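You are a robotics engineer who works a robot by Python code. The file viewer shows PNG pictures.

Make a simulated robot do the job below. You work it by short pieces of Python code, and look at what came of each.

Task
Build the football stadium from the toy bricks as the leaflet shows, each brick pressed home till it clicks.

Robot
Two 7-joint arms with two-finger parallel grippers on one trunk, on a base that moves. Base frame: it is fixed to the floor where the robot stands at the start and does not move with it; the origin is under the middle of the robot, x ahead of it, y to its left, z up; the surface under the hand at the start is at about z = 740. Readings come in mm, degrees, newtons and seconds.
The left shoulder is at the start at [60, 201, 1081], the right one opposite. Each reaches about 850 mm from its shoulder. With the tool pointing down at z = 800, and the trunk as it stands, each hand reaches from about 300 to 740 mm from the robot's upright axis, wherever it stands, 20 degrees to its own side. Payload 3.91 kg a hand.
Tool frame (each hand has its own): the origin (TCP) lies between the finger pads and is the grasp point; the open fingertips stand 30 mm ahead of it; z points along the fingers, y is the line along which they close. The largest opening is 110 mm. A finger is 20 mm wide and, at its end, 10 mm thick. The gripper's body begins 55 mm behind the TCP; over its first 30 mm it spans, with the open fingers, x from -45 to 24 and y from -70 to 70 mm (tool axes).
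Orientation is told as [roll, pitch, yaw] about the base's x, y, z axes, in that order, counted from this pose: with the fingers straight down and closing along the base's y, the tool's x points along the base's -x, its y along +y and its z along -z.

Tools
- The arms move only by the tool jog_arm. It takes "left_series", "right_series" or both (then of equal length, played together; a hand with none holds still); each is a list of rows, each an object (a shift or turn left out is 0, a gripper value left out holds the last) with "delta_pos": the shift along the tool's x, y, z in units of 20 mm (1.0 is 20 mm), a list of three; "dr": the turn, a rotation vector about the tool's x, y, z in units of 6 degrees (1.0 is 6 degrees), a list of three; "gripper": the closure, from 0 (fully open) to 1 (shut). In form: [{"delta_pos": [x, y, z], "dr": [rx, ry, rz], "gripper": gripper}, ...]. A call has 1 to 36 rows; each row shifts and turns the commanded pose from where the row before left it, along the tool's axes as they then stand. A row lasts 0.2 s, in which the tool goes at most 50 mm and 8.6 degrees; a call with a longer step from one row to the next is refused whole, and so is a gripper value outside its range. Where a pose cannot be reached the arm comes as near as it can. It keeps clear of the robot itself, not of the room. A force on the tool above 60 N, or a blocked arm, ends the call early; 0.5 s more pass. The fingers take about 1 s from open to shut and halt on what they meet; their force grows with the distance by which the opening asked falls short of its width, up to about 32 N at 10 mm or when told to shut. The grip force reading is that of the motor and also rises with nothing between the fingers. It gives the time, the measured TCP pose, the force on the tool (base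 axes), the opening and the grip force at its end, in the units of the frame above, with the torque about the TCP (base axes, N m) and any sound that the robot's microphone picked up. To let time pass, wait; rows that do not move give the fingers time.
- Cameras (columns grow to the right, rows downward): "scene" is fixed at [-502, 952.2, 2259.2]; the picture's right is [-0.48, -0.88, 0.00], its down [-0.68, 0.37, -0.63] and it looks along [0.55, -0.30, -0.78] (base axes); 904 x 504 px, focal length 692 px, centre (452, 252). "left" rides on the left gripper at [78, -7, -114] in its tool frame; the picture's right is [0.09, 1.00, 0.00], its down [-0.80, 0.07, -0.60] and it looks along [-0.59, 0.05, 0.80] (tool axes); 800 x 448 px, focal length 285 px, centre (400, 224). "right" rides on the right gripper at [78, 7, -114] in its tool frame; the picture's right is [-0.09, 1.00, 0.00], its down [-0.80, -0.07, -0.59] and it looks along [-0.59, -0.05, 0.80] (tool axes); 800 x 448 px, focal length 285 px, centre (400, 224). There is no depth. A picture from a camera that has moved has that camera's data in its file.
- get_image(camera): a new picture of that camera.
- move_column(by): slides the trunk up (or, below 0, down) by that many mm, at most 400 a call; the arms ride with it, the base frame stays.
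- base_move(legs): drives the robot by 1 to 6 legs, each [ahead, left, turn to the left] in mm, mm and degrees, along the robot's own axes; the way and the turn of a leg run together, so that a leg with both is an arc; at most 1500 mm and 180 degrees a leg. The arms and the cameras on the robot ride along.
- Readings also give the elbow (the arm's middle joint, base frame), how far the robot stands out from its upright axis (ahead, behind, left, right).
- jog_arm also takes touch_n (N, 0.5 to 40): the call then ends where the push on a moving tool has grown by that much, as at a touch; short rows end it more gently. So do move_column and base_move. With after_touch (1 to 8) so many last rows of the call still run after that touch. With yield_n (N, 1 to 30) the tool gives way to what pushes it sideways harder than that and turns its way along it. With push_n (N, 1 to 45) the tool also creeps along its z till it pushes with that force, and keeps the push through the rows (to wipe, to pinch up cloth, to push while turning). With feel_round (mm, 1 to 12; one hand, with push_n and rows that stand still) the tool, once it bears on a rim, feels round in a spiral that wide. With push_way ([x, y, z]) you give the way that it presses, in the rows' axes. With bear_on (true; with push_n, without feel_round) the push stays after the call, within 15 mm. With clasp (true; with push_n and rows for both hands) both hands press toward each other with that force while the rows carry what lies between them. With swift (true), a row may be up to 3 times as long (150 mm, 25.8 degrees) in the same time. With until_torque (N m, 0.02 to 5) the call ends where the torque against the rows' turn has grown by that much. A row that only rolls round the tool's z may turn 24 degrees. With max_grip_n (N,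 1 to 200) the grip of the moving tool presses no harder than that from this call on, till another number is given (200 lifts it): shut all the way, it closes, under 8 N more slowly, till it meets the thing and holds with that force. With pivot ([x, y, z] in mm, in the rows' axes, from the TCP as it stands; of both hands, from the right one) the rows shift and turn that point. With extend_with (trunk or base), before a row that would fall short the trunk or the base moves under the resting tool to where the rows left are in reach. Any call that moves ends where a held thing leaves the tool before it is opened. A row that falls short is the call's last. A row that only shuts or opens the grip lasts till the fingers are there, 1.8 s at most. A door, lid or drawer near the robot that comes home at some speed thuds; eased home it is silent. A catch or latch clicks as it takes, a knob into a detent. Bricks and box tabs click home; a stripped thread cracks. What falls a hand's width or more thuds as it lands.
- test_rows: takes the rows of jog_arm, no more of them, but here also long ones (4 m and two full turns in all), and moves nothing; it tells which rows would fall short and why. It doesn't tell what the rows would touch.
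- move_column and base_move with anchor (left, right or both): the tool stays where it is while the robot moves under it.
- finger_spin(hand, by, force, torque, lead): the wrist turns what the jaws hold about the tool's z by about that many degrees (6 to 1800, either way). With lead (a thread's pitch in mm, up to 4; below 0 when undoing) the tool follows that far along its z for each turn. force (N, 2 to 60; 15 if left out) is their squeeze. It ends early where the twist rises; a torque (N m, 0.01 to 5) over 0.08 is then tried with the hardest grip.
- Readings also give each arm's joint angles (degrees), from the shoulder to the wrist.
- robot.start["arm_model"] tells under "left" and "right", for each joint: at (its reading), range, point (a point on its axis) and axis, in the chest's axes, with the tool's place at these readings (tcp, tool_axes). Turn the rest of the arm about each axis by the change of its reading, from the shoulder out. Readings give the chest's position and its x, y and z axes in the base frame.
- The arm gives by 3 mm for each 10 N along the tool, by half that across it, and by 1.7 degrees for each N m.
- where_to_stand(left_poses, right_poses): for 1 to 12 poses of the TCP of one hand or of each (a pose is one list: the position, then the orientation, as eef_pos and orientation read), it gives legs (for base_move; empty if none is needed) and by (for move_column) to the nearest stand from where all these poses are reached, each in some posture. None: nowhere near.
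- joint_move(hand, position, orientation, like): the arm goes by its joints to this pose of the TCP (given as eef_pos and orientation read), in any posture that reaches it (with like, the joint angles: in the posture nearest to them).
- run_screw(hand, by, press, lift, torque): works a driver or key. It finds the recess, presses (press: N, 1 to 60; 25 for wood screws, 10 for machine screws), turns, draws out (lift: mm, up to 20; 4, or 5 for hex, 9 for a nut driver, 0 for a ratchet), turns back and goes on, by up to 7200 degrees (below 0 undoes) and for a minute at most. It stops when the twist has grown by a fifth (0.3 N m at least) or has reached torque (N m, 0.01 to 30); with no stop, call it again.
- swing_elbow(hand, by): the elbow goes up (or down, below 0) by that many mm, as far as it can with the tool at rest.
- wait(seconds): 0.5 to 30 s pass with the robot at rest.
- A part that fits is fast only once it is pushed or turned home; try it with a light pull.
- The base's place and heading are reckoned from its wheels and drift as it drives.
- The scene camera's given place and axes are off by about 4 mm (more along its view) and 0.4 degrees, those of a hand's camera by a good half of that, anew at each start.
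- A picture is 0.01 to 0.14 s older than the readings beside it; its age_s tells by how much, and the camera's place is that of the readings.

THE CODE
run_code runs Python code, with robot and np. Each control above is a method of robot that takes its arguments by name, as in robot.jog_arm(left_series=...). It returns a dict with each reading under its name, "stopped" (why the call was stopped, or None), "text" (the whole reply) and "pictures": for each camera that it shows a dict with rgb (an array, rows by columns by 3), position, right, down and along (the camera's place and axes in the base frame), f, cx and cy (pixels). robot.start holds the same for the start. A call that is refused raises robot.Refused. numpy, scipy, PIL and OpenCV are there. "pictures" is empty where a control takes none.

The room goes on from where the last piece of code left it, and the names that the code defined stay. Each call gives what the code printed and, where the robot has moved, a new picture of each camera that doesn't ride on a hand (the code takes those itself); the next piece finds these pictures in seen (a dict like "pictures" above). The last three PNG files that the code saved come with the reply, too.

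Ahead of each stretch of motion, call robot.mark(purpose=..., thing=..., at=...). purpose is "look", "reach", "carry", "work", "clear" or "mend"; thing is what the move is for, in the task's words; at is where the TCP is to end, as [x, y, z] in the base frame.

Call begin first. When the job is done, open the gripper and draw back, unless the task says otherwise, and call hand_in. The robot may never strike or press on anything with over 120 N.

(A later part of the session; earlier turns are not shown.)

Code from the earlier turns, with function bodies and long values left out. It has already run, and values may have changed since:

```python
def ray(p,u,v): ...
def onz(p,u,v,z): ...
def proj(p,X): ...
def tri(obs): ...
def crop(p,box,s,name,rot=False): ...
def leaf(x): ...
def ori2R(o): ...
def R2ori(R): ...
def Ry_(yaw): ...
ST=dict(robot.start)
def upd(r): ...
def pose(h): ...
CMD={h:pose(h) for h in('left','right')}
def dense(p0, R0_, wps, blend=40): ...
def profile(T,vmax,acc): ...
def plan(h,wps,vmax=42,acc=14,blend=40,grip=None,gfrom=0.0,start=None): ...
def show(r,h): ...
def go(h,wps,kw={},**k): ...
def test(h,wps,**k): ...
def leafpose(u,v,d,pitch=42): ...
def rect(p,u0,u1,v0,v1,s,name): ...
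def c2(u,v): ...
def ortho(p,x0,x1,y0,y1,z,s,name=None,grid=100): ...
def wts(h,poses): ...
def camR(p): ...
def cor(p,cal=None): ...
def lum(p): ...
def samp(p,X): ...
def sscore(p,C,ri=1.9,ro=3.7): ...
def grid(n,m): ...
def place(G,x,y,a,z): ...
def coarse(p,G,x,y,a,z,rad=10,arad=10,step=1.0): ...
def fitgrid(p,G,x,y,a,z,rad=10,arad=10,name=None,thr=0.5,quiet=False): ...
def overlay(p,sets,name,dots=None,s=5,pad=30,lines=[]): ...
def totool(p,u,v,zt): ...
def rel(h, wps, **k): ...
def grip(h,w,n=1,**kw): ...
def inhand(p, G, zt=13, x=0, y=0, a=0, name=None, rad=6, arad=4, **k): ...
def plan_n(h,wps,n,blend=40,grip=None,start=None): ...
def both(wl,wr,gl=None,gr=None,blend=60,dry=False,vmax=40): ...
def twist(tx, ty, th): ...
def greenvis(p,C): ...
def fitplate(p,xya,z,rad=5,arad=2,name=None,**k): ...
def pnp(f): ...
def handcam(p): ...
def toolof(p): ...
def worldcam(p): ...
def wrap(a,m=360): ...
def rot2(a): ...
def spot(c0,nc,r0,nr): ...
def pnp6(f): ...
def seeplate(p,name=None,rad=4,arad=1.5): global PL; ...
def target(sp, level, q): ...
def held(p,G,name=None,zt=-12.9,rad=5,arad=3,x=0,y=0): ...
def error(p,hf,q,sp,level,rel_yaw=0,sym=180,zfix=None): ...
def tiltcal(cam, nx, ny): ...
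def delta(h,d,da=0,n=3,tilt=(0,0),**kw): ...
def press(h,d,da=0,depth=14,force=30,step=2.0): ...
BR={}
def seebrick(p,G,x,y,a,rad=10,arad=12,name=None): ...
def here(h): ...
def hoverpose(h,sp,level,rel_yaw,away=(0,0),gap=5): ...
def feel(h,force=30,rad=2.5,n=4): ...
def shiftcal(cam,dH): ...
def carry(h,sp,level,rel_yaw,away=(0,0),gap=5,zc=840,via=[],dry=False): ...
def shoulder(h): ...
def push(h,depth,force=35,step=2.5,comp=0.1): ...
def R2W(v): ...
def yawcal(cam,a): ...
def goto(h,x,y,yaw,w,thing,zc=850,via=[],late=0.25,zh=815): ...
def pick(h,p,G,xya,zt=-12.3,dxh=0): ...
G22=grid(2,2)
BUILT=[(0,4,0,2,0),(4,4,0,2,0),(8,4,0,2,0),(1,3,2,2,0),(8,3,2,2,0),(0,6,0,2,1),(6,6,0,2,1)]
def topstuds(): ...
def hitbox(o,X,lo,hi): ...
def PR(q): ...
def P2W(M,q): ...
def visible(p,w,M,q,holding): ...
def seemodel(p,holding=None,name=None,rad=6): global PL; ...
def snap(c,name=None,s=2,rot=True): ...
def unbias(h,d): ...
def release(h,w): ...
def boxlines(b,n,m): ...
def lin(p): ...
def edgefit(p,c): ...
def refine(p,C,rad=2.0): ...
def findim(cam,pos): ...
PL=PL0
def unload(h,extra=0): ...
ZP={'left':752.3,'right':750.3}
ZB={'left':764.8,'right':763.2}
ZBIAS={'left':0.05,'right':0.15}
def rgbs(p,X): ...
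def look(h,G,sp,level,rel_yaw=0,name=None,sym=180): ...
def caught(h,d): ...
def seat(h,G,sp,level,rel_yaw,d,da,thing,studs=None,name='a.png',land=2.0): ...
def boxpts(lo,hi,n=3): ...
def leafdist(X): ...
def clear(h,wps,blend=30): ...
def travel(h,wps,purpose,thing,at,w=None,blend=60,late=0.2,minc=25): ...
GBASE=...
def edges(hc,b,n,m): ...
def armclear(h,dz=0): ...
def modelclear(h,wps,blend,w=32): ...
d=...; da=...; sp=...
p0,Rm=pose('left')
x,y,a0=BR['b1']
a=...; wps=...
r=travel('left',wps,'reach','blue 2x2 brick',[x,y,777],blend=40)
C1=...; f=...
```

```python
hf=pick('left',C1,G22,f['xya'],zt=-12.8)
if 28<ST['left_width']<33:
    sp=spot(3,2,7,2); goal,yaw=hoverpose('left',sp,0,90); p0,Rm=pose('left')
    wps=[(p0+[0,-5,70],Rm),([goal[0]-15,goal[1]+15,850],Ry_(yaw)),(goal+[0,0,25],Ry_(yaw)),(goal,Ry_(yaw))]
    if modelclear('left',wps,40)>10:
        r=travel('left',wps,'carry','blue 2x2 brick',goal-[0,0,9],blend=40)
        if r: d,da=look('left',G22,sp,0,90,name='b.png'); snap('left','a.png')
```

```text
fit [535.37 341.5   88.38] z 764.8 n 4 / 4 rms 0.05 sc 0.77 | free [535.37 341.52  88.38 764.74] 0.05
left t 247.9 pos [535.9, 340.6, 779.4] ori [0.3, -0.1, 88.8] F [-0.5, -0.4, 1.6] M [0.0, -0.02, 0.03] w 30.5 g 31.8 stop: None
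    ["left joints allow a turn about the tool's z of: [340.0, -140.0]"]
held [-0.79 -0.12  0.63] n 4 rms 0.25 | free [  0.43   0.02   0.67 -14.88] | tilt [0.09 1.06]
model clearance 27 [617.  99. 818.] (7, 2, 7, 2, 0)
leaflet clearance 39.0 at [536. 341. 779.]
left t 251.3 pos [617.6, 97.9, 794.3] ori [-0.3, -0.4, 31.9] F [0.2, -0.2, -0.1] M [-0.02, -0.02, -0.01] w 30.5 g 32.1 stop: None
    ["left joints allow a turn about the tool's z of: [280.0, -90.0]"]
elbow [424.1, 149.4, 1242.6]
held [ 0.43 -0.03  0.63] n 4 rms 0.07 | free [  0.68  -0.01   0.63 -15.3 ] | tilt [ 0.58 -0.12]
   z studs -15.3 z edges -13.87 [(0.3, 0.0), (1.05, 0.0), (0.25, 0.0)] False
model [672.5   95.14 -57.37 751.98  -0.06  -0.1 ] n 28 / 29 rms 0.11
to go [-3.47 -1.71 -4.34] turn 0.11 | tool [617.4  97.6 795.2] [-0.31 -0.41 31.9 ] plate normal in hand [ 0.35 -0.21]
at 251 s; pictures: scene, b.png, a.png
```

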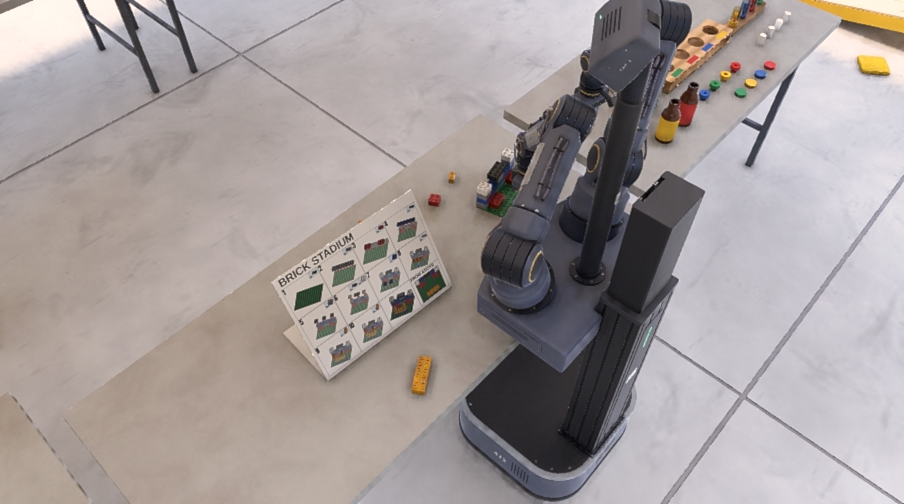

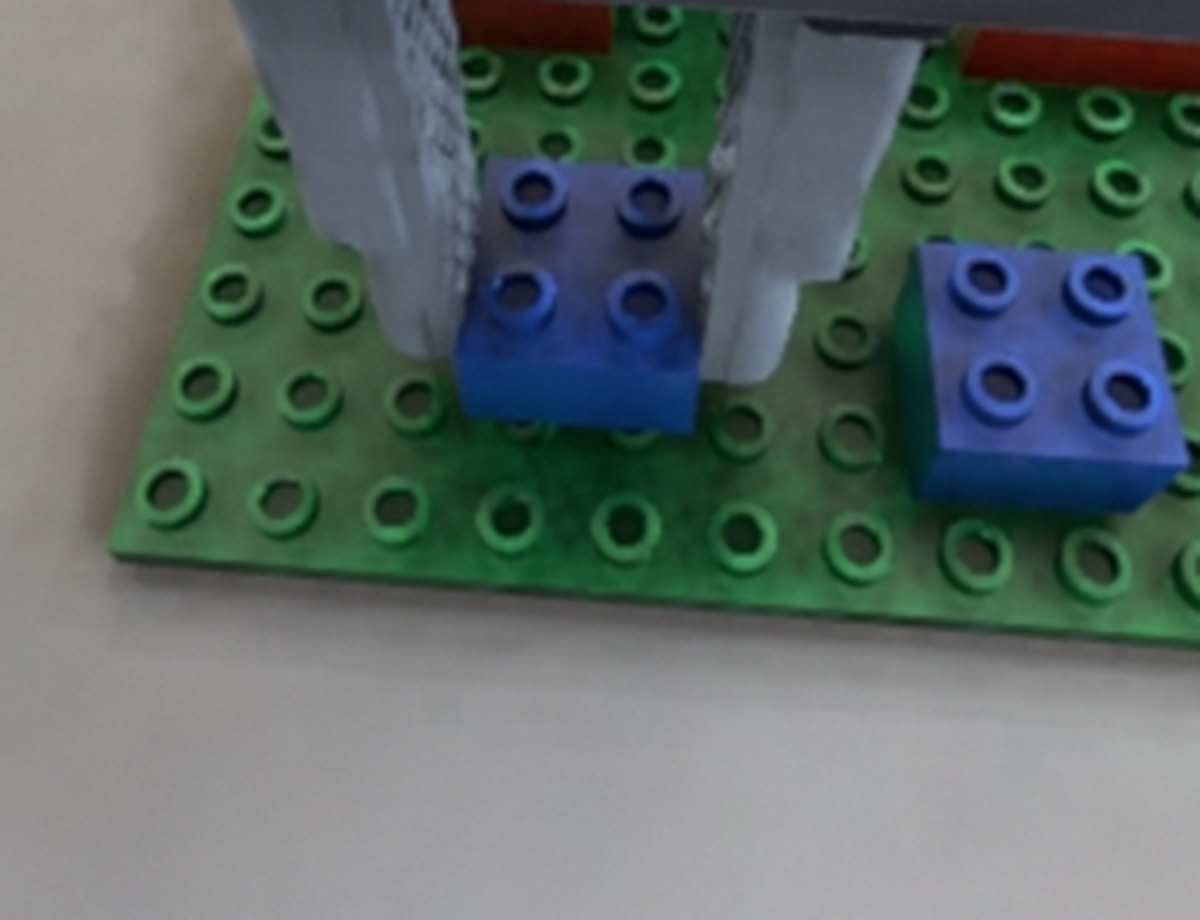

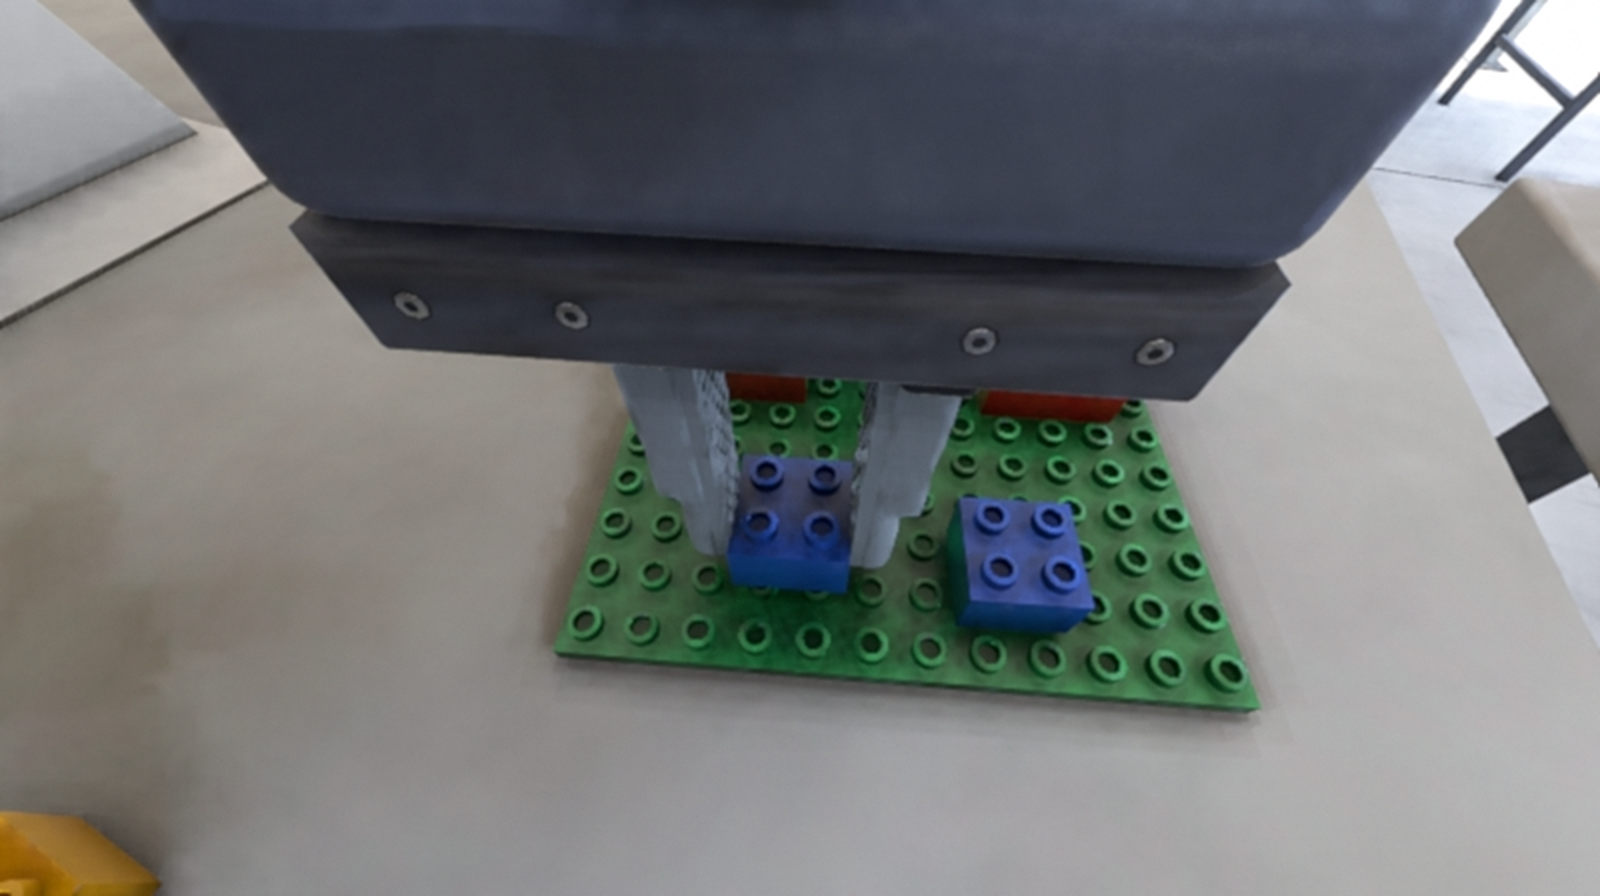

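```python
ok=seat('left',G22,sp,0,90,d,da,'blue 2x2 brick')
```

```text
left t 252.2 pos [614.5, 97.1, 792.5] ori [-0.3, -0.4, 31.9] F [0.1, 0.4, 0.1] M [0.01, 0.0, -0.01] w 30.5 g 32.3 stop: None
    ["left joints allow a turn about the tool's z of: [280.0, -90.0]"]
held [ 0.64 -0.02  0.66] n 4 rms 0.06 | free [  0.48  -0.04   0.66 -14.99] | tilt [ 0.51 -0.29]
   z studs -14.99 z edges -13.56 [(0.25, 0.0), (1.1, 0.0), (0.2, 0.0)] False
model [673.18  94.77 -57.39 751.62  -0.17   0.14] n 25 / 25 rms 0.12
to go [ 0.72 -0.81 -2.11] turn 0.1 | tool [614.   96.5 792.7] [-0.32 -0.4  31.86] plate normal in hand [ 0.61 -0.25]
left t 252.9 pos [613.4, 96.6, 789.4] ori [-0.3, -0.4, 31.9] F [0.4, 1.8, 5.3] M [0.02, 0.04, 0.02] w 30.5 g 31.4 stop: None
    ["left joints allow a turn about the tool's z of: [280.0, -80.0]"]
held [ 0.57 -0.02  0.57] n 4 rms 0.07 | free [  0.69  -0.     0.57 -15.3 ] | tilt [ 0.75 -0.04]
   z studs -15.3 z edges -13.16 [(0.35, 0.0), (0.0, 0.0), (0.1, 0.0)] False
model [672.11  95.25 -57.32 751.25  -0.1    0.1 ] n 24 / 25 rms 0.12
to go [ 0.55 -0.74  0.62] turn 0.16 | tool [613.   96.7 789.6] [-0.31 -0.37 31.94] plate normal in hand [ 0.51 -0.27]
left t 253.6 pos [614.2, 96.6, 790.1] ori [-0.2, -0.4, 31.9] F [0.5, 0.7, 1.7] M [0.09, -0.04, 0.0] w 30.5 g 31.8 stop: None
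    ["left joints allow a turn about the tool's z of: [280.0, -80.0]"]
held [ 0.57 -0.01  0.46] n 4 rms 0.09 | free [  0.68   0.     0.47 -15.33] | tilt [ 0.8  -0.36]
   z studs -15.33 z edges -13.36 [(0.35, 0.0), (0.1, 0.0), (0.15, 0.0)] False
model [673.01  95.98 -57.36 751.26  -0.09   0.14] n 24 / 24 rms 0.13
to go [0.04 0.58 0.78] turn 0.32 | tool [614.5  96.1 789.5] [-0.19 -0.38 31.86] plate normal in hand [ 0.55 -0.19]
left t 254.3 pos [613.8, 96.7, 789.6] ori [-0.4, -0.4, 31.9] F [0.5, -0.7, 1.3] M [0.02, -0.01, 0.06] w 30.5 g 31.7 stop: None
    ["left joints allow a turn about the tool's z of: [280.0, -80.0]"]
held [ 0.58 -0.01  0.56] n 4 rms 0.07 | free [  0.62  -0.01   0.57 -15.25] | tilt [ 0.77 -0.46]
   z studs -15.25 z edges -13.28 [(0.4, 0.0), (0.05, 0.0), (0.2, 0.0)] False
model [672.25  95.15 -57.31 752.    -0.13   0.14] n 24 / 24 rms 0.11
to go [-0.22 -0.07  1.25] turn 0.18 | tool [613.9  96.  789.8] [-0.37 -0.37 31.94] plate normal in hand [ 0.55 -0.34]
left t 255.5 pos [612.9, 95.5, 785.1] ori [0.0, -0.1, 31.9] F [-2.3, 0.7, 16.8] M [0.11, 0.24, 0.06] w 30.5 g 32.3 stop: None
    ["left joints allow a turn about the tool's z of: [280.0, -70.0]", 'heard: click']
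held [ 0.62 -0.01  0.46] n 4 rms 0.07 | free [  0.74   0.     0.46 -15.37] | tilt [0.79 0.09]
   z studs -15.37 z edges -13.41 [(0.3, 0.0), (0.05, 0.0), (0.1, 0.0)] False
model [671.99  94.11 -57.53 751.13  -0.12   0.13] n 24 / 24 rms 0.13
to go [-0.36 -0.1   4.86] turn 0.1 | tool [614.1  95.1 785.3] [-0.03 -0.1  31.91] plate normal in hand [0.27 0.  ]
CLICK [-0.36 -0.1   4.86]
at 256 s; pictures: scene, a.png
```

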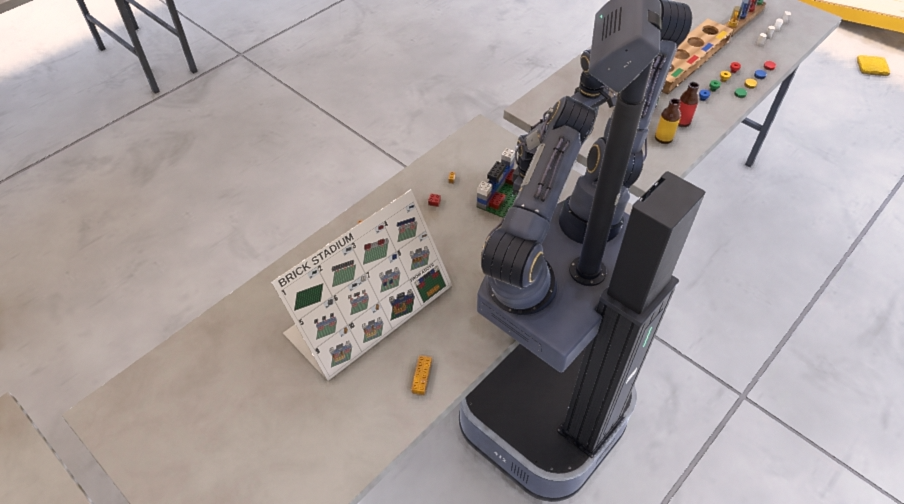

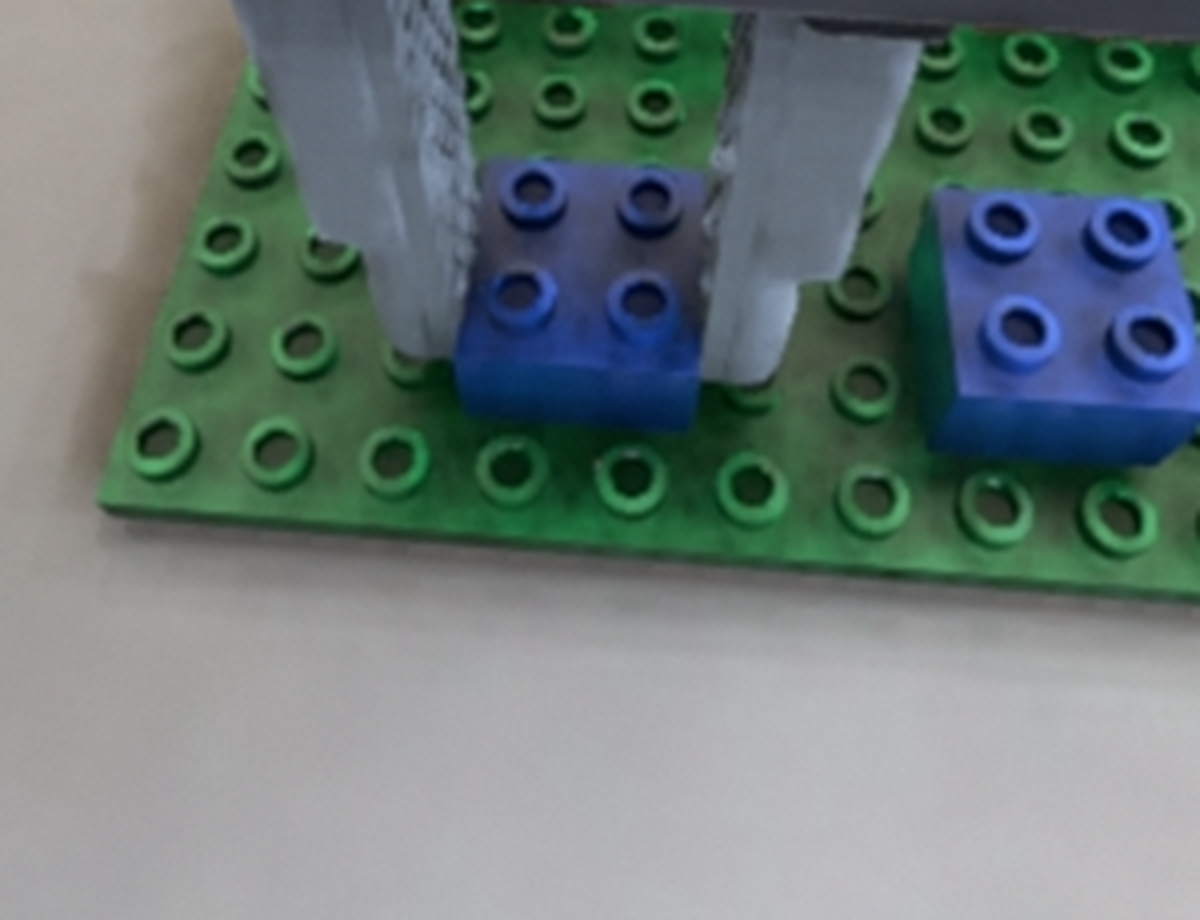

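```python
BUILT.append((3,2,7,2,0))
robot.mark(purpose='clear',thing='blue 2x2 brick',at=[614.,96.,860.])
r=release('left',44); p0,Rm=pose('left')
x,y,a=BR['Y']
for v in ([([545,290,925],Ry_(15)),([440,450,940],Ry_(5)),([330,590,900],Ry_(-15))],[([530,290,900],Ry_(15)),([425,450,915],Ry_(5)),([325,580,880],Ry_(-15))]):
    wps=[(p0+[0,0,80],Rm)]+v+[([x,y,850],Ry_(a)),([x,y,815],Ry_(a))]
    CMD['left']=pose('left'); test('left',wps+[([x,y,775],Ry_(a))],blend=60); clear('left',wps+[([x,y,775],Ry_(a))],60); modelclear('left',wps,60,44)
```

```text
left t 256.4 pos [615.6, 97.1, 787.2] ori [0.1, 0.0, 32.0] F [-0.1, 0.7, 0.1] M [0.0, 0.03, -0.02] w 44.4 g 0.1 stop: None
    ["left joints allow a turn about the tool's z of: [280.0, -80.0]"]
24 every row is in reach
leaflet clearance 47.0 at [513. 339. 930.]
model clearance 13 [616.  97. 822.] (3, 2, 7, 2, 0)
24 every row is in reach
leaflet clearance 47.0 at [501. 334. 904.]
model clearance 13 [616.  97. 822.] (3, 2, 7, 2, 0)
at 256 s; pictures: scene
```

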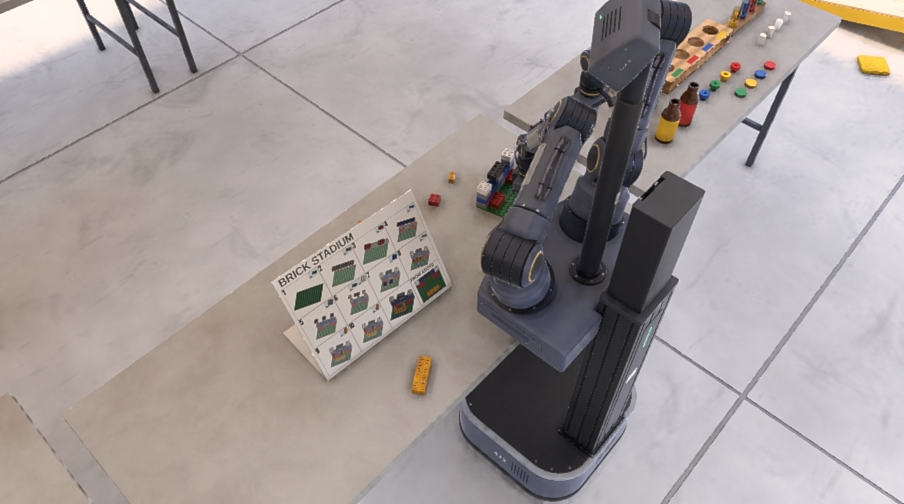

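```python
v=[([545,290,925],Ry_(15)),([440,450,940],Ry_(5)),([330,590,900],Ry_(-15))]
wps=[(p0+[0,0,80],Rm)]+v+[([x,y,850],Ry_(a)),([x,y,815],Ry_(a))]
r=travel('left',wps,'reach','yellow 2x6 brick',[x,y,777],w=52,blend=60)
if r: C1=snap('left','a.png'); f=seebrick(C1,grid(6,2),x,y,a,rad=7,name='b.png')
```

```text
leaflet clearance 48.0 at [514. 337. 929.]
left t 262.5 pos [264.1, 621.7, 810.9] ori [0.1, -0.3, -38.4] F [0.5, -0.2, 0.4] M [-0.03, 0.01, -0.01] w 52.5 g 0.0 stop: None
    ["left joints allow a turn about the tool's z of: [210.0, -360.0]"]
elbow [263.0, 622.0, 1328.3]
fit [264.09 623.1  -38.45] z 764.8 n 12 / 12 rms 0.19 sc 0.78 | free [264.45 622.89 -38.46 763.82] 0.05
at 262 s; pictures: scene, a.png, b.png
```

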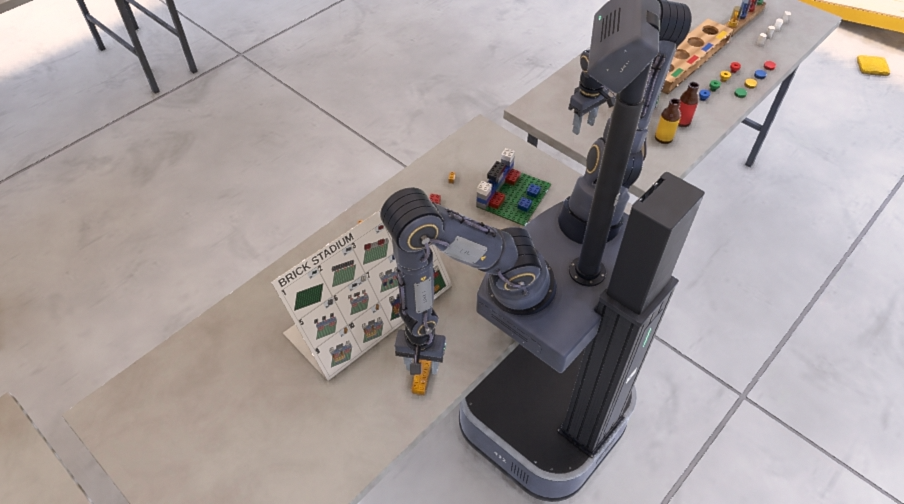

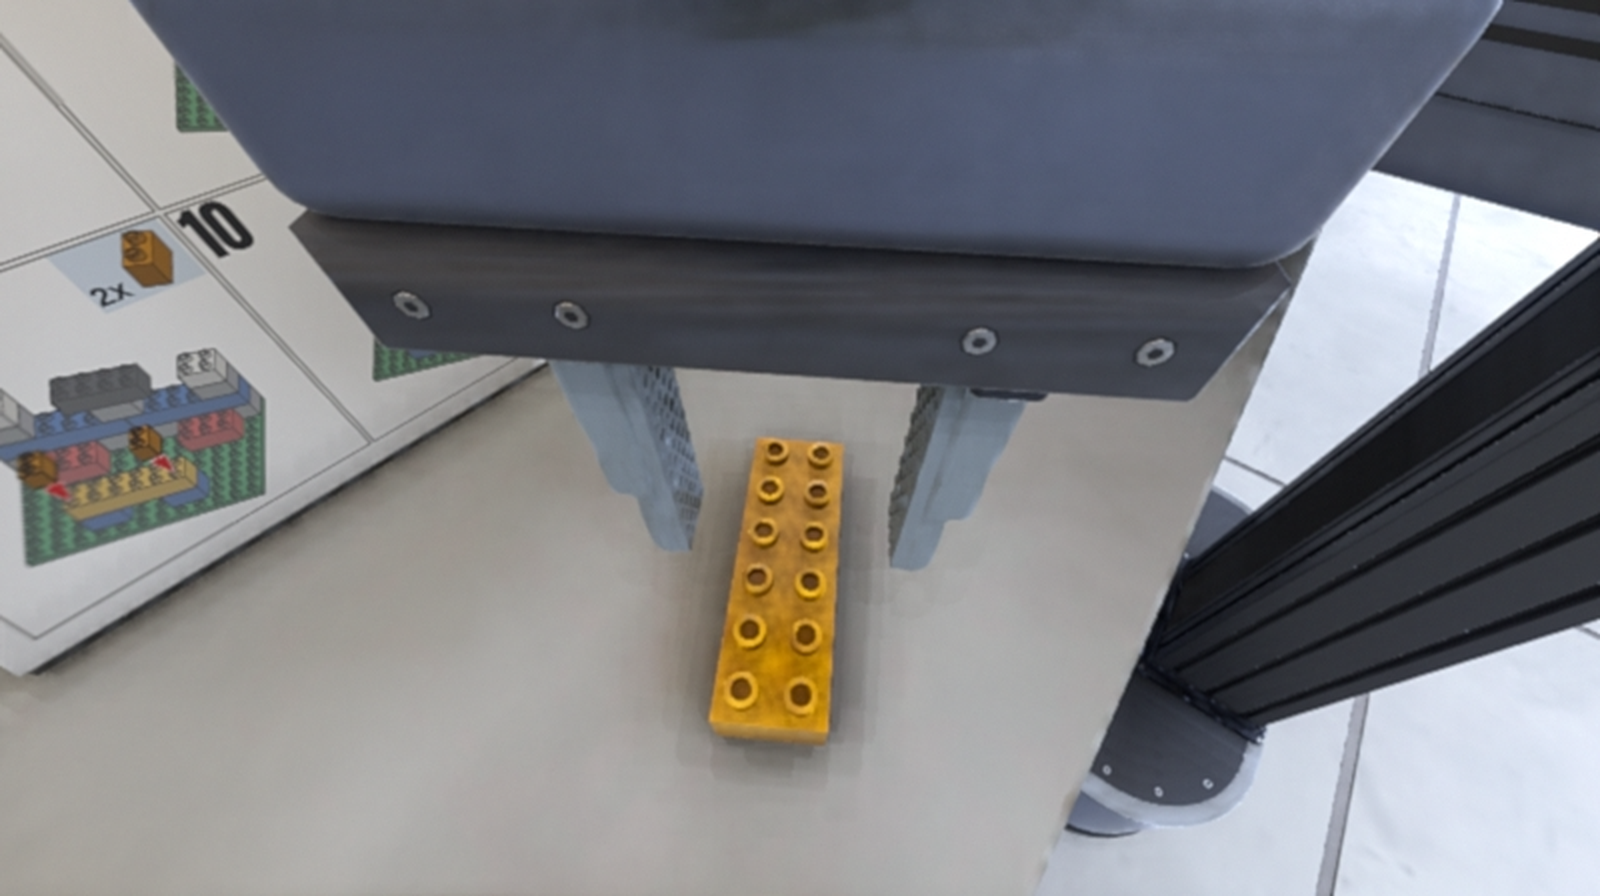

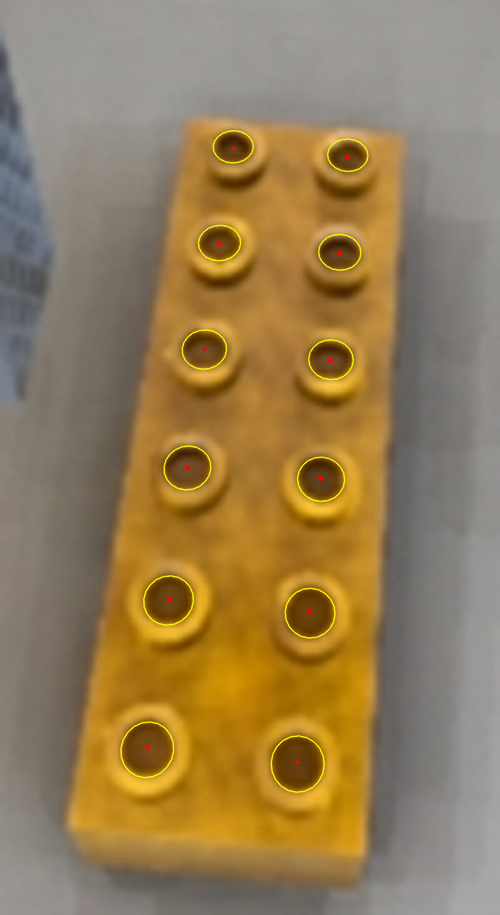

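```python
print(ST['left_joint angles'])
hf=pick('left',C1,grid(6,2),f['xya'],zt=-12.8); print(ST['left_joint angles'])
GPTS=np.vstack([GBASE,boxpts([-49,-17,-38],[49,17,-15])])
if 28<ST['left_width']<33:
    sp=spot(3,6,7,2); goal,yaw=hoverpose('left',sp,1,0); p0,Rm=pose('left')
    wps=[(p0+[0,0,80],Rm),([325,585,905],Ry_(-25)),([435,445,945],Ry_(-20)),([535,280,935],Ry_(-25)),([goal[0]-5,goal[1]+5,865],Ry_(yaw)),(goal+[0,0,20],Ry_(yaw)),(goal,Ry_(yaw))]
    if modelclear('left',wps,60)>10:
        r=travel('left',wps,'carry','yellow 2x6 brick',goal-[0,0,9],blend=60,minc=30)
        if r: d,da=look('left',grid(6,2),sp,1,0,name='b.png'); snap('left','a.png')
```

```text
[56.4, 24.4, -15.7, 137.7, 2.2, 0.0, -129.4]
fit [264.09 623.1  -38.45] z 764.8 n 12 / 12 rms 0.19 sc 0.78 | free [264.45 622.89 -38.46 763.82] 0.05
left t 264.4 pos [265.9, 623.8, 778.9] ori [-0.2, 0.2, -38.4] F [-0.1, 0.1, -0.5] M [0.0, -0.01, 0.0] w 30.3 g 32.2 stop: None
    ["left joints allow a turn about the tool's z of: [130.0, -360.0]"]
held [-0.33 -0.02  0.18] n 12 rms 0.1 | free [ -0.47  -0.03   0.19 -12.51] | tilt [0.3  0.08]
[58.7, 32.5, -13.3, 135.3, 1.6, -5.8, -128.0]
model clearance 25 [631.  69. 835.] (7, 2, 7, 2, 0)
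leaflet clearance 44.0 at [452. 417. 942.]
left t 270.5 pos [629.6, 67.0, 811.8] ori [0.3, 0.2, -57.9] F [-0.8, -0.3, -0.6] M [-0.03, 0.01, 0.01] w 30.3 g 31.7 stop: None
    ["left joints allow a turn about the tool's z of: [190.0, -220.0]"]
elbow [499.7, 233.4, 1248.8]
held [-0.33 -0.01  0.2 ] n 12 rms 0.1 | free [ -0.31  -0.01   0.2  -12.55] | tilt [0.27 0.02]
model [673.44  97.27 -57.52 751.95  -0.05  -0.09] n 41 / 44 rms 0.16
to go [ 2.85  4.65 -4.14] turn 0.08 | tool [630.2  66.4 811.5] [  0.3    0.19 -57.81] plate normal in hand [-0.27  0.25]
at 271 s; pictures: scene, b.png, a.png
```

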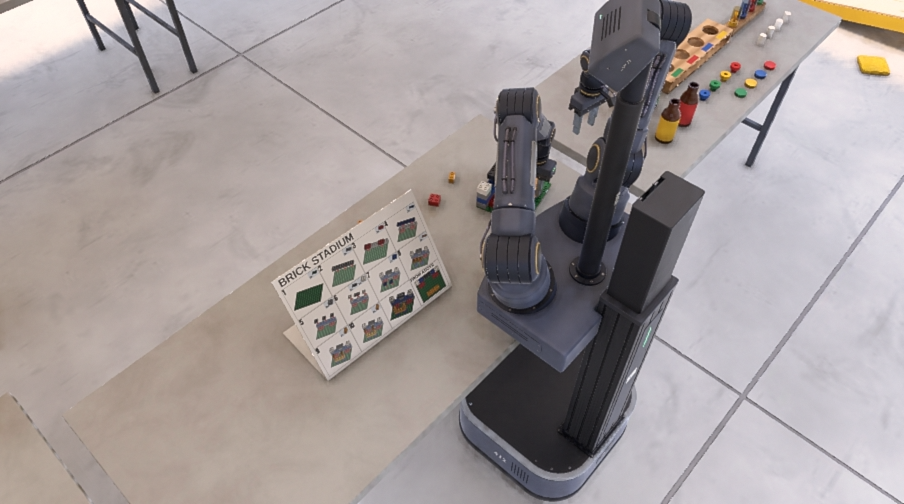

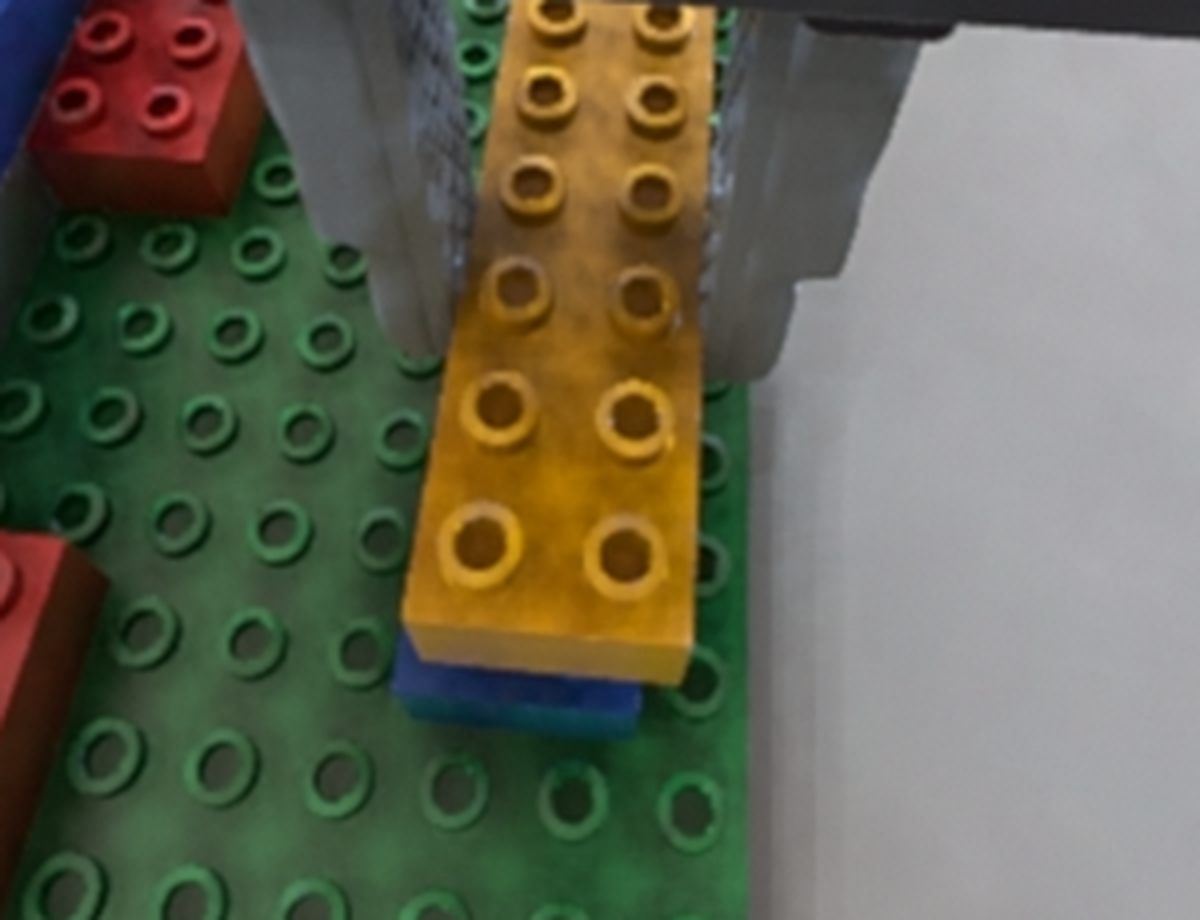

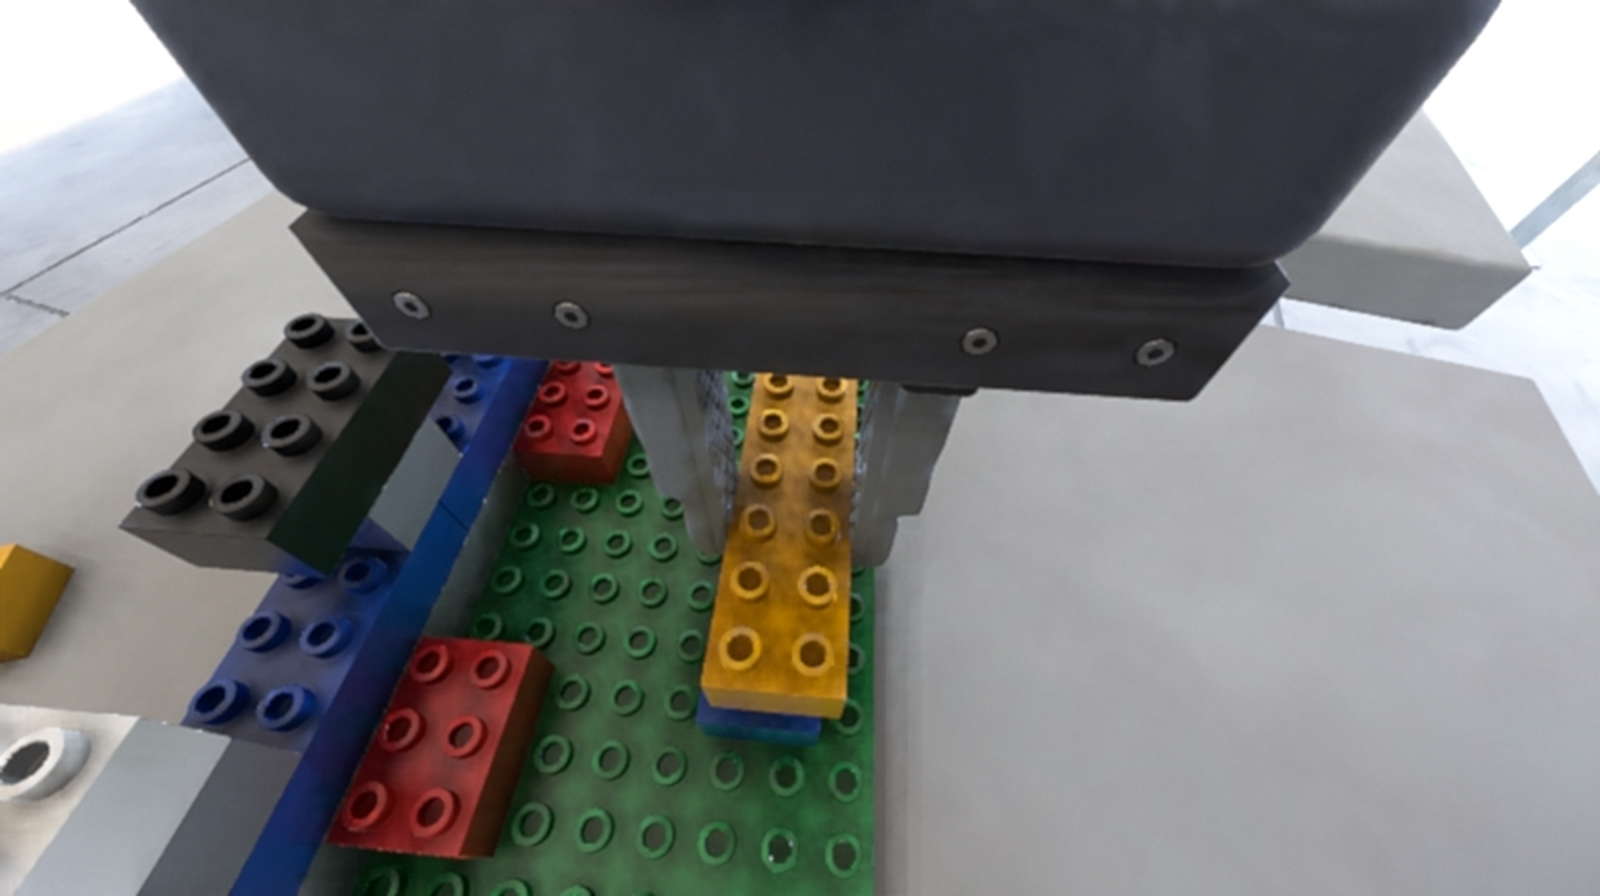

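```python
ok=seat('left',grid(6,2),sp,1,0,d,da,'yellow 2x6 brick',studs=8)
print(ok)
```

```text
left t 271.4 pos [632.9, 71.7, 810.4] ori [0.3, 0.2, -57.9] F [0.3, -0.4, 0.4] M [0.0, -0.03, -0.01] w 30.3 g 31.8 stop: None
    ["left joints allow a turn about the tool's z of: [190.0, -220.0]"]
held [-0.3  -0.01  0.19] n 12 rms 0.1 | free [ -0.31  -0.01   0.19 -12.55] | tilt [0.27 0.03]
model [674.71  97.15 -57.58 752.25   0.01  -0.08] n 35 / 37 rms 0.16
to go [ 1.36 -0.27 -2.27] turn 0.12 | tool [632.9  71.2 809.9] [  0.31   0.22 -57.89] plate normal in hand [-0.25  0.23]
left t 272.1 pos [633.6, 71.0, 811.4] ori [0.3, 0.2, -57.9] F [0.3, -0.2, -1.0] M [-0.01, 0.02, 0.0] w 30.3 g 32.3 stop: None
    ["left joints allow a turn about the tool's z of: [190.0, -220.0]"]
held [-0.31 -0.01  0.19] n 12 rms 0.1 | free [ -0.32  -0.01   0.19 -12.54] | tilt [0.26 0.07]
model [673.97  95.98 -57.57 752.89  -0.09   0.02] n 36 / 38 rms 0.16
to go [ 0.18  0.28 -2.72] turn 0.12 | tool [633.4  69.6 811.1] [  0.28   0.15 -57.89] plate normal in hand [-0.22  0.34]
left t 272.9 pos [633.3, 72.2, 805.9] ori [0.3, 0.1, -57.9] F [-1.8, -0.3, 4.2] M [0.0, 0.08, 0.06] w 30.3 g 32.3 stop: None
    ["left joints allow a turn about the tool's z of: [190.0, -220.0]"]
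held [-0.32 -0.01  0.17] n 12 rms 0.1 | free [ -0.31  -0.01   0.17 -12.55] | tilt [0.19 0.06]
model [673.82  97.2  -57.59 751.86  -0.01  -0.09] n 36 / 36 rms 0.14
to go [ 0.03 -0.18  0.85] turn 0.05 | tool [633.3  71.2 806.4] [  0.3    0.17 -57.81] plate normal in hand [-0.22  0.23]
left t 274.3 pos [633.5, 71.3, 804.0] ori [0.3, 0.0, -57.7] F [-2.6, 4.3, 30.4] M [0.01, 0.2, 0.01] w 30.3 g 31.9 stop: None
    ["left joints allow a turn about the tool's z of: [190.0, -220.0]", 'heard: click']
held [-0.28  0.01  0.16] n 12 rms 0.1 | free [ -0.32   0.     0.16 -12.47] | tilt [ 0.11 -0.02]
model [673.63  96.73 -57.47 752.07   0.06  -0.18] n 38 / 38 rms 0.13
to go [-0.04 -0.    4.37] turn 0.05 | tool [633.2  70.5 802.9] [  0.29   0.07 -57.68] plate normal in hand [-0.11  0.11]
CLICK [-0.04 -0.    4.37]
True
at 274 s; pictures: scene, a.png
```

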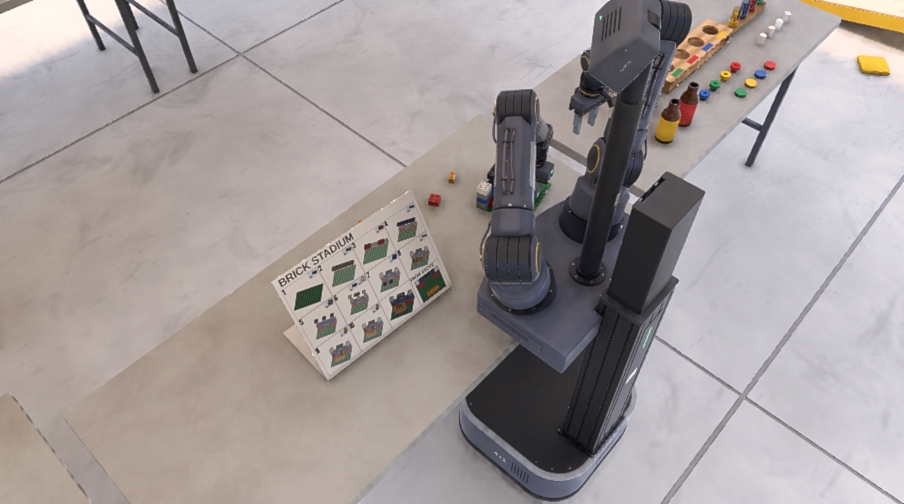

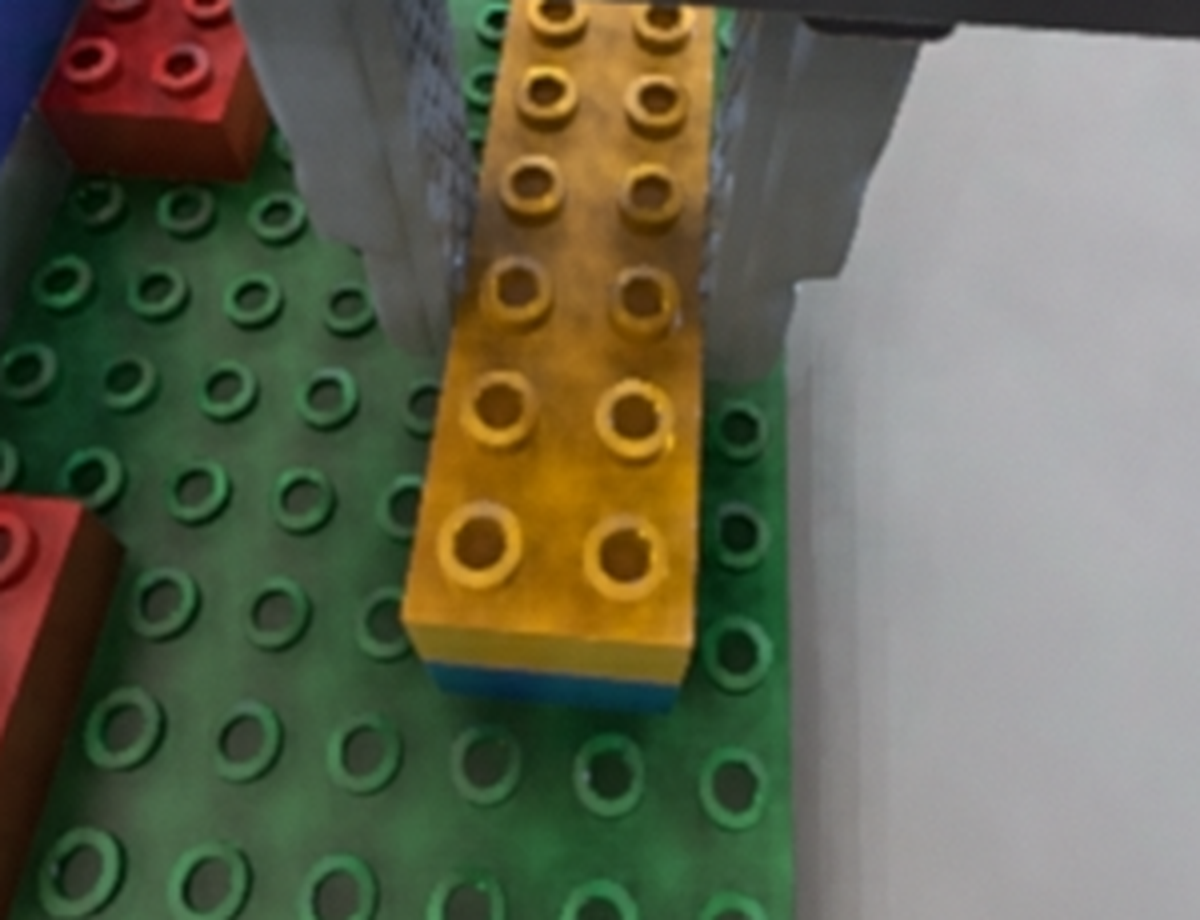

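```python
BUILT.append((3,6,7,2,1))
print(ZB,ZP,ZBIAS,here('left'),here('right'),ST['left_elbow'],ST['right_elbow'])
```

```text
{'left': 764.8, 'right': 763.2} {'left': 752.3, 'right': 750.3} {'left': 0.05, 'right': 0.15} [633.5  71.3 804. ] [ 665.9 -120.9  949.5] [508.4, 234.4, 1245.7] [457.6, -109.7, 1388.6]
at 274 s; pictures: none, as the robot has not moved
```

```python
GPTS=np.vstack([GBASE,boxpts([-17,-17,-38],[17,17,-15])])
y4=BR['y4']; y3=BR['y3']
for yl in (y4[2]-90,y4[2],y4[2]+90):
    wl=[([640,80,905],Ry_(-57.7)),([800,390,905],Ry_((-57.7+yl*2)/3)),([y4[0]+12,y4[1]-10,870],Ry_(yl)),([y4[0],y4[1],815],Ry_(yl))]
    print('yaw',yl); clear('left',wl+[([y4[0],y4[1],777],Ry_(yl))],60); modelclear('left',wl,60,52)
    rows,_=plan('left',wl+[([y4[0],y4[1],777],Ry_(yl))],blend=60,vmax=40,acc=11,start=pose('left')); print(len(rows),robot.test_rows(left_series=rows[:36])['text'][:300])
for yr in (y3[2]-90,y3[2],y3[2]+90):
    wr=[([800,60,930],Ry_((10+yr)/2)),([y3[0],y3[1],880],Ry_(yr)),([y3[0],y3[1],777],Ry_(yr))]
    rows,_=plan('right',wr,blend=60,vmax=40,acc=11,start=pose('right')); print(yr,len(rows),robot.test_rows(right_series=rows[:36])['text'][:300])
print(ST['right_joints'] if 'right_joints' in ST else [k for k in ST.keys()])
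```

```text
yaw -111.72867547574737
leaflet clearance 101.0 at [793. 486. 883.]
model clearance 10 [636.  74. 839.] (3, 6, 7, 2, 1)
21 every row is in reach
yaw -21.72867547574736
leaflet clearance 79.0 at [796. 417. 898.]
model clearance 10 [636.  74. 839.] (3, 6, 7, 2, 1)
21 every row is in reach
yaw 68.27132452425263
leaflet clearance 102.0 at [794. 468. 887.]
model clearance 10 [636.  74. 839.] (3, 6, 7, 2, 1)
25 every row is in reach
-128.02194254734582 25 every row is in reach
-38.02194254734582 17 every row is in reach
51.97805745265418 17 every row is in reach
['stopped', 'text', 'time', 'left_eef_pos', 'left_orientation', 'left_contact_force', 'left_moment', 'left_width', 'left_grip_force', 'left_joint angles', 'left_elbow', 'right_eef_pos', 'right_orientation', 'right_contact_force', 'right_moment', 'right_width', 'right_grip_force', 'right_joint angles', 'right_elbow', 'trunk travel left (down, up)', 'robot x, y, heading', 'stands out', 'chest position', 'chest axes', 'pictures', 'arm_model', "left joints allow a turn about the tool's z of", 'left_mean force', 'right_mean force', "right joints allow a turn about the tool's z of", 'heard', 'stopped in row 10 (left hand)', 'the left tool went since the first touch']
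at 274 s; pictures: scene
```

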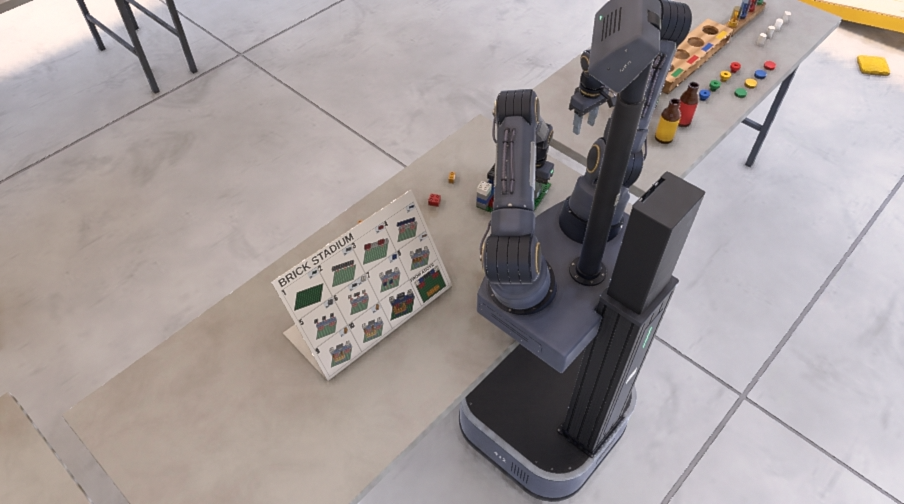

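```python
yl=y4[2]-90; yr=y3[2]+90
# can the right hand place at yaw 122.5 on the right post?
T=PL[:2]+rot2(PL[2])@spot(8,1,7,2)
for yy in (PL[2]+180,PL[2]):
    rows,_=plan('right',[([y3[0],y3[1],900],Ry_(yr)),([T[0],T[1],900],Ry_(yy)),([T[0],T[1],815],Ry_(yy))],blend=60,vmax=40,acc=11,start=pose('right')); print(yy,len(rows),robot.test_rows(right_series=rows[:36])['text'][:200])
p=here('left'); robot.mark(purpose='clear',thing='yellow 2x6 brick',at=[float(p[0]),float(p[1]),float(p[2]+13)])
release('left',52)
wl=[([636,76,905],Ry_(-57.7)),([800,390,905],Ry_((-57.7+yl*2)/3)),([y4[0]+10,y4[1]-8,870],Ry_(yl)),([y4[0],y4[1],815],Ry_(yl))]
wr=[([800,-60,945],Ry_(25)),([y3[0]+4,y3[1]-8,890],Ry_(yr)),([y3[0],y3[1],815],Ry_(yr))]
print(clear('left',wl,60),modelclear('left',wl,60,52),modelclear('right',wr,60,52))
both(wl,wr,52,52,dry=True)
```

```text
122.53198787924495 25 right hand would fall short: row 18, 19, 20, 21, 22 (row 18: the arm would meet the other arm; short by 18.0 mm and 5.0 degrees; the last pose is in reach with the trunk moved by -250.0 mm; with exten
-57.46801212075504 30 right hand would fall short: row 21, 22, 23, 24, 25 (row 21: the arm would meet the other arm; short by 18.0 mm and 7.0 degrees; the last pose is in reach with the trunk moved by -250.0 mm; with exten
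left t 275.2 pos [634.0, 71.2, 804.9] ori [0.2, 0.1, -57.7] F [0.0, 0.9, -0.3] M [-0.03, -0.02, 0.02] w 52.5 g 0.1 stop: None
    ["left joints allow a turn about the tool's z of: [190.0, -220.0]"]
leaflet clearance 100.0 at [791. 490. 883.]
model clearance 11 [635.  73. 840.] (3, 6, 7, 2, 1)
model clearance 53 [816.  86. 916.] (10, 2, 0, 2, 3)
99.95483161415518 11.095061815740884 53.34885980819735
20 every row is in reach
at 275 s; pictures: scene
```

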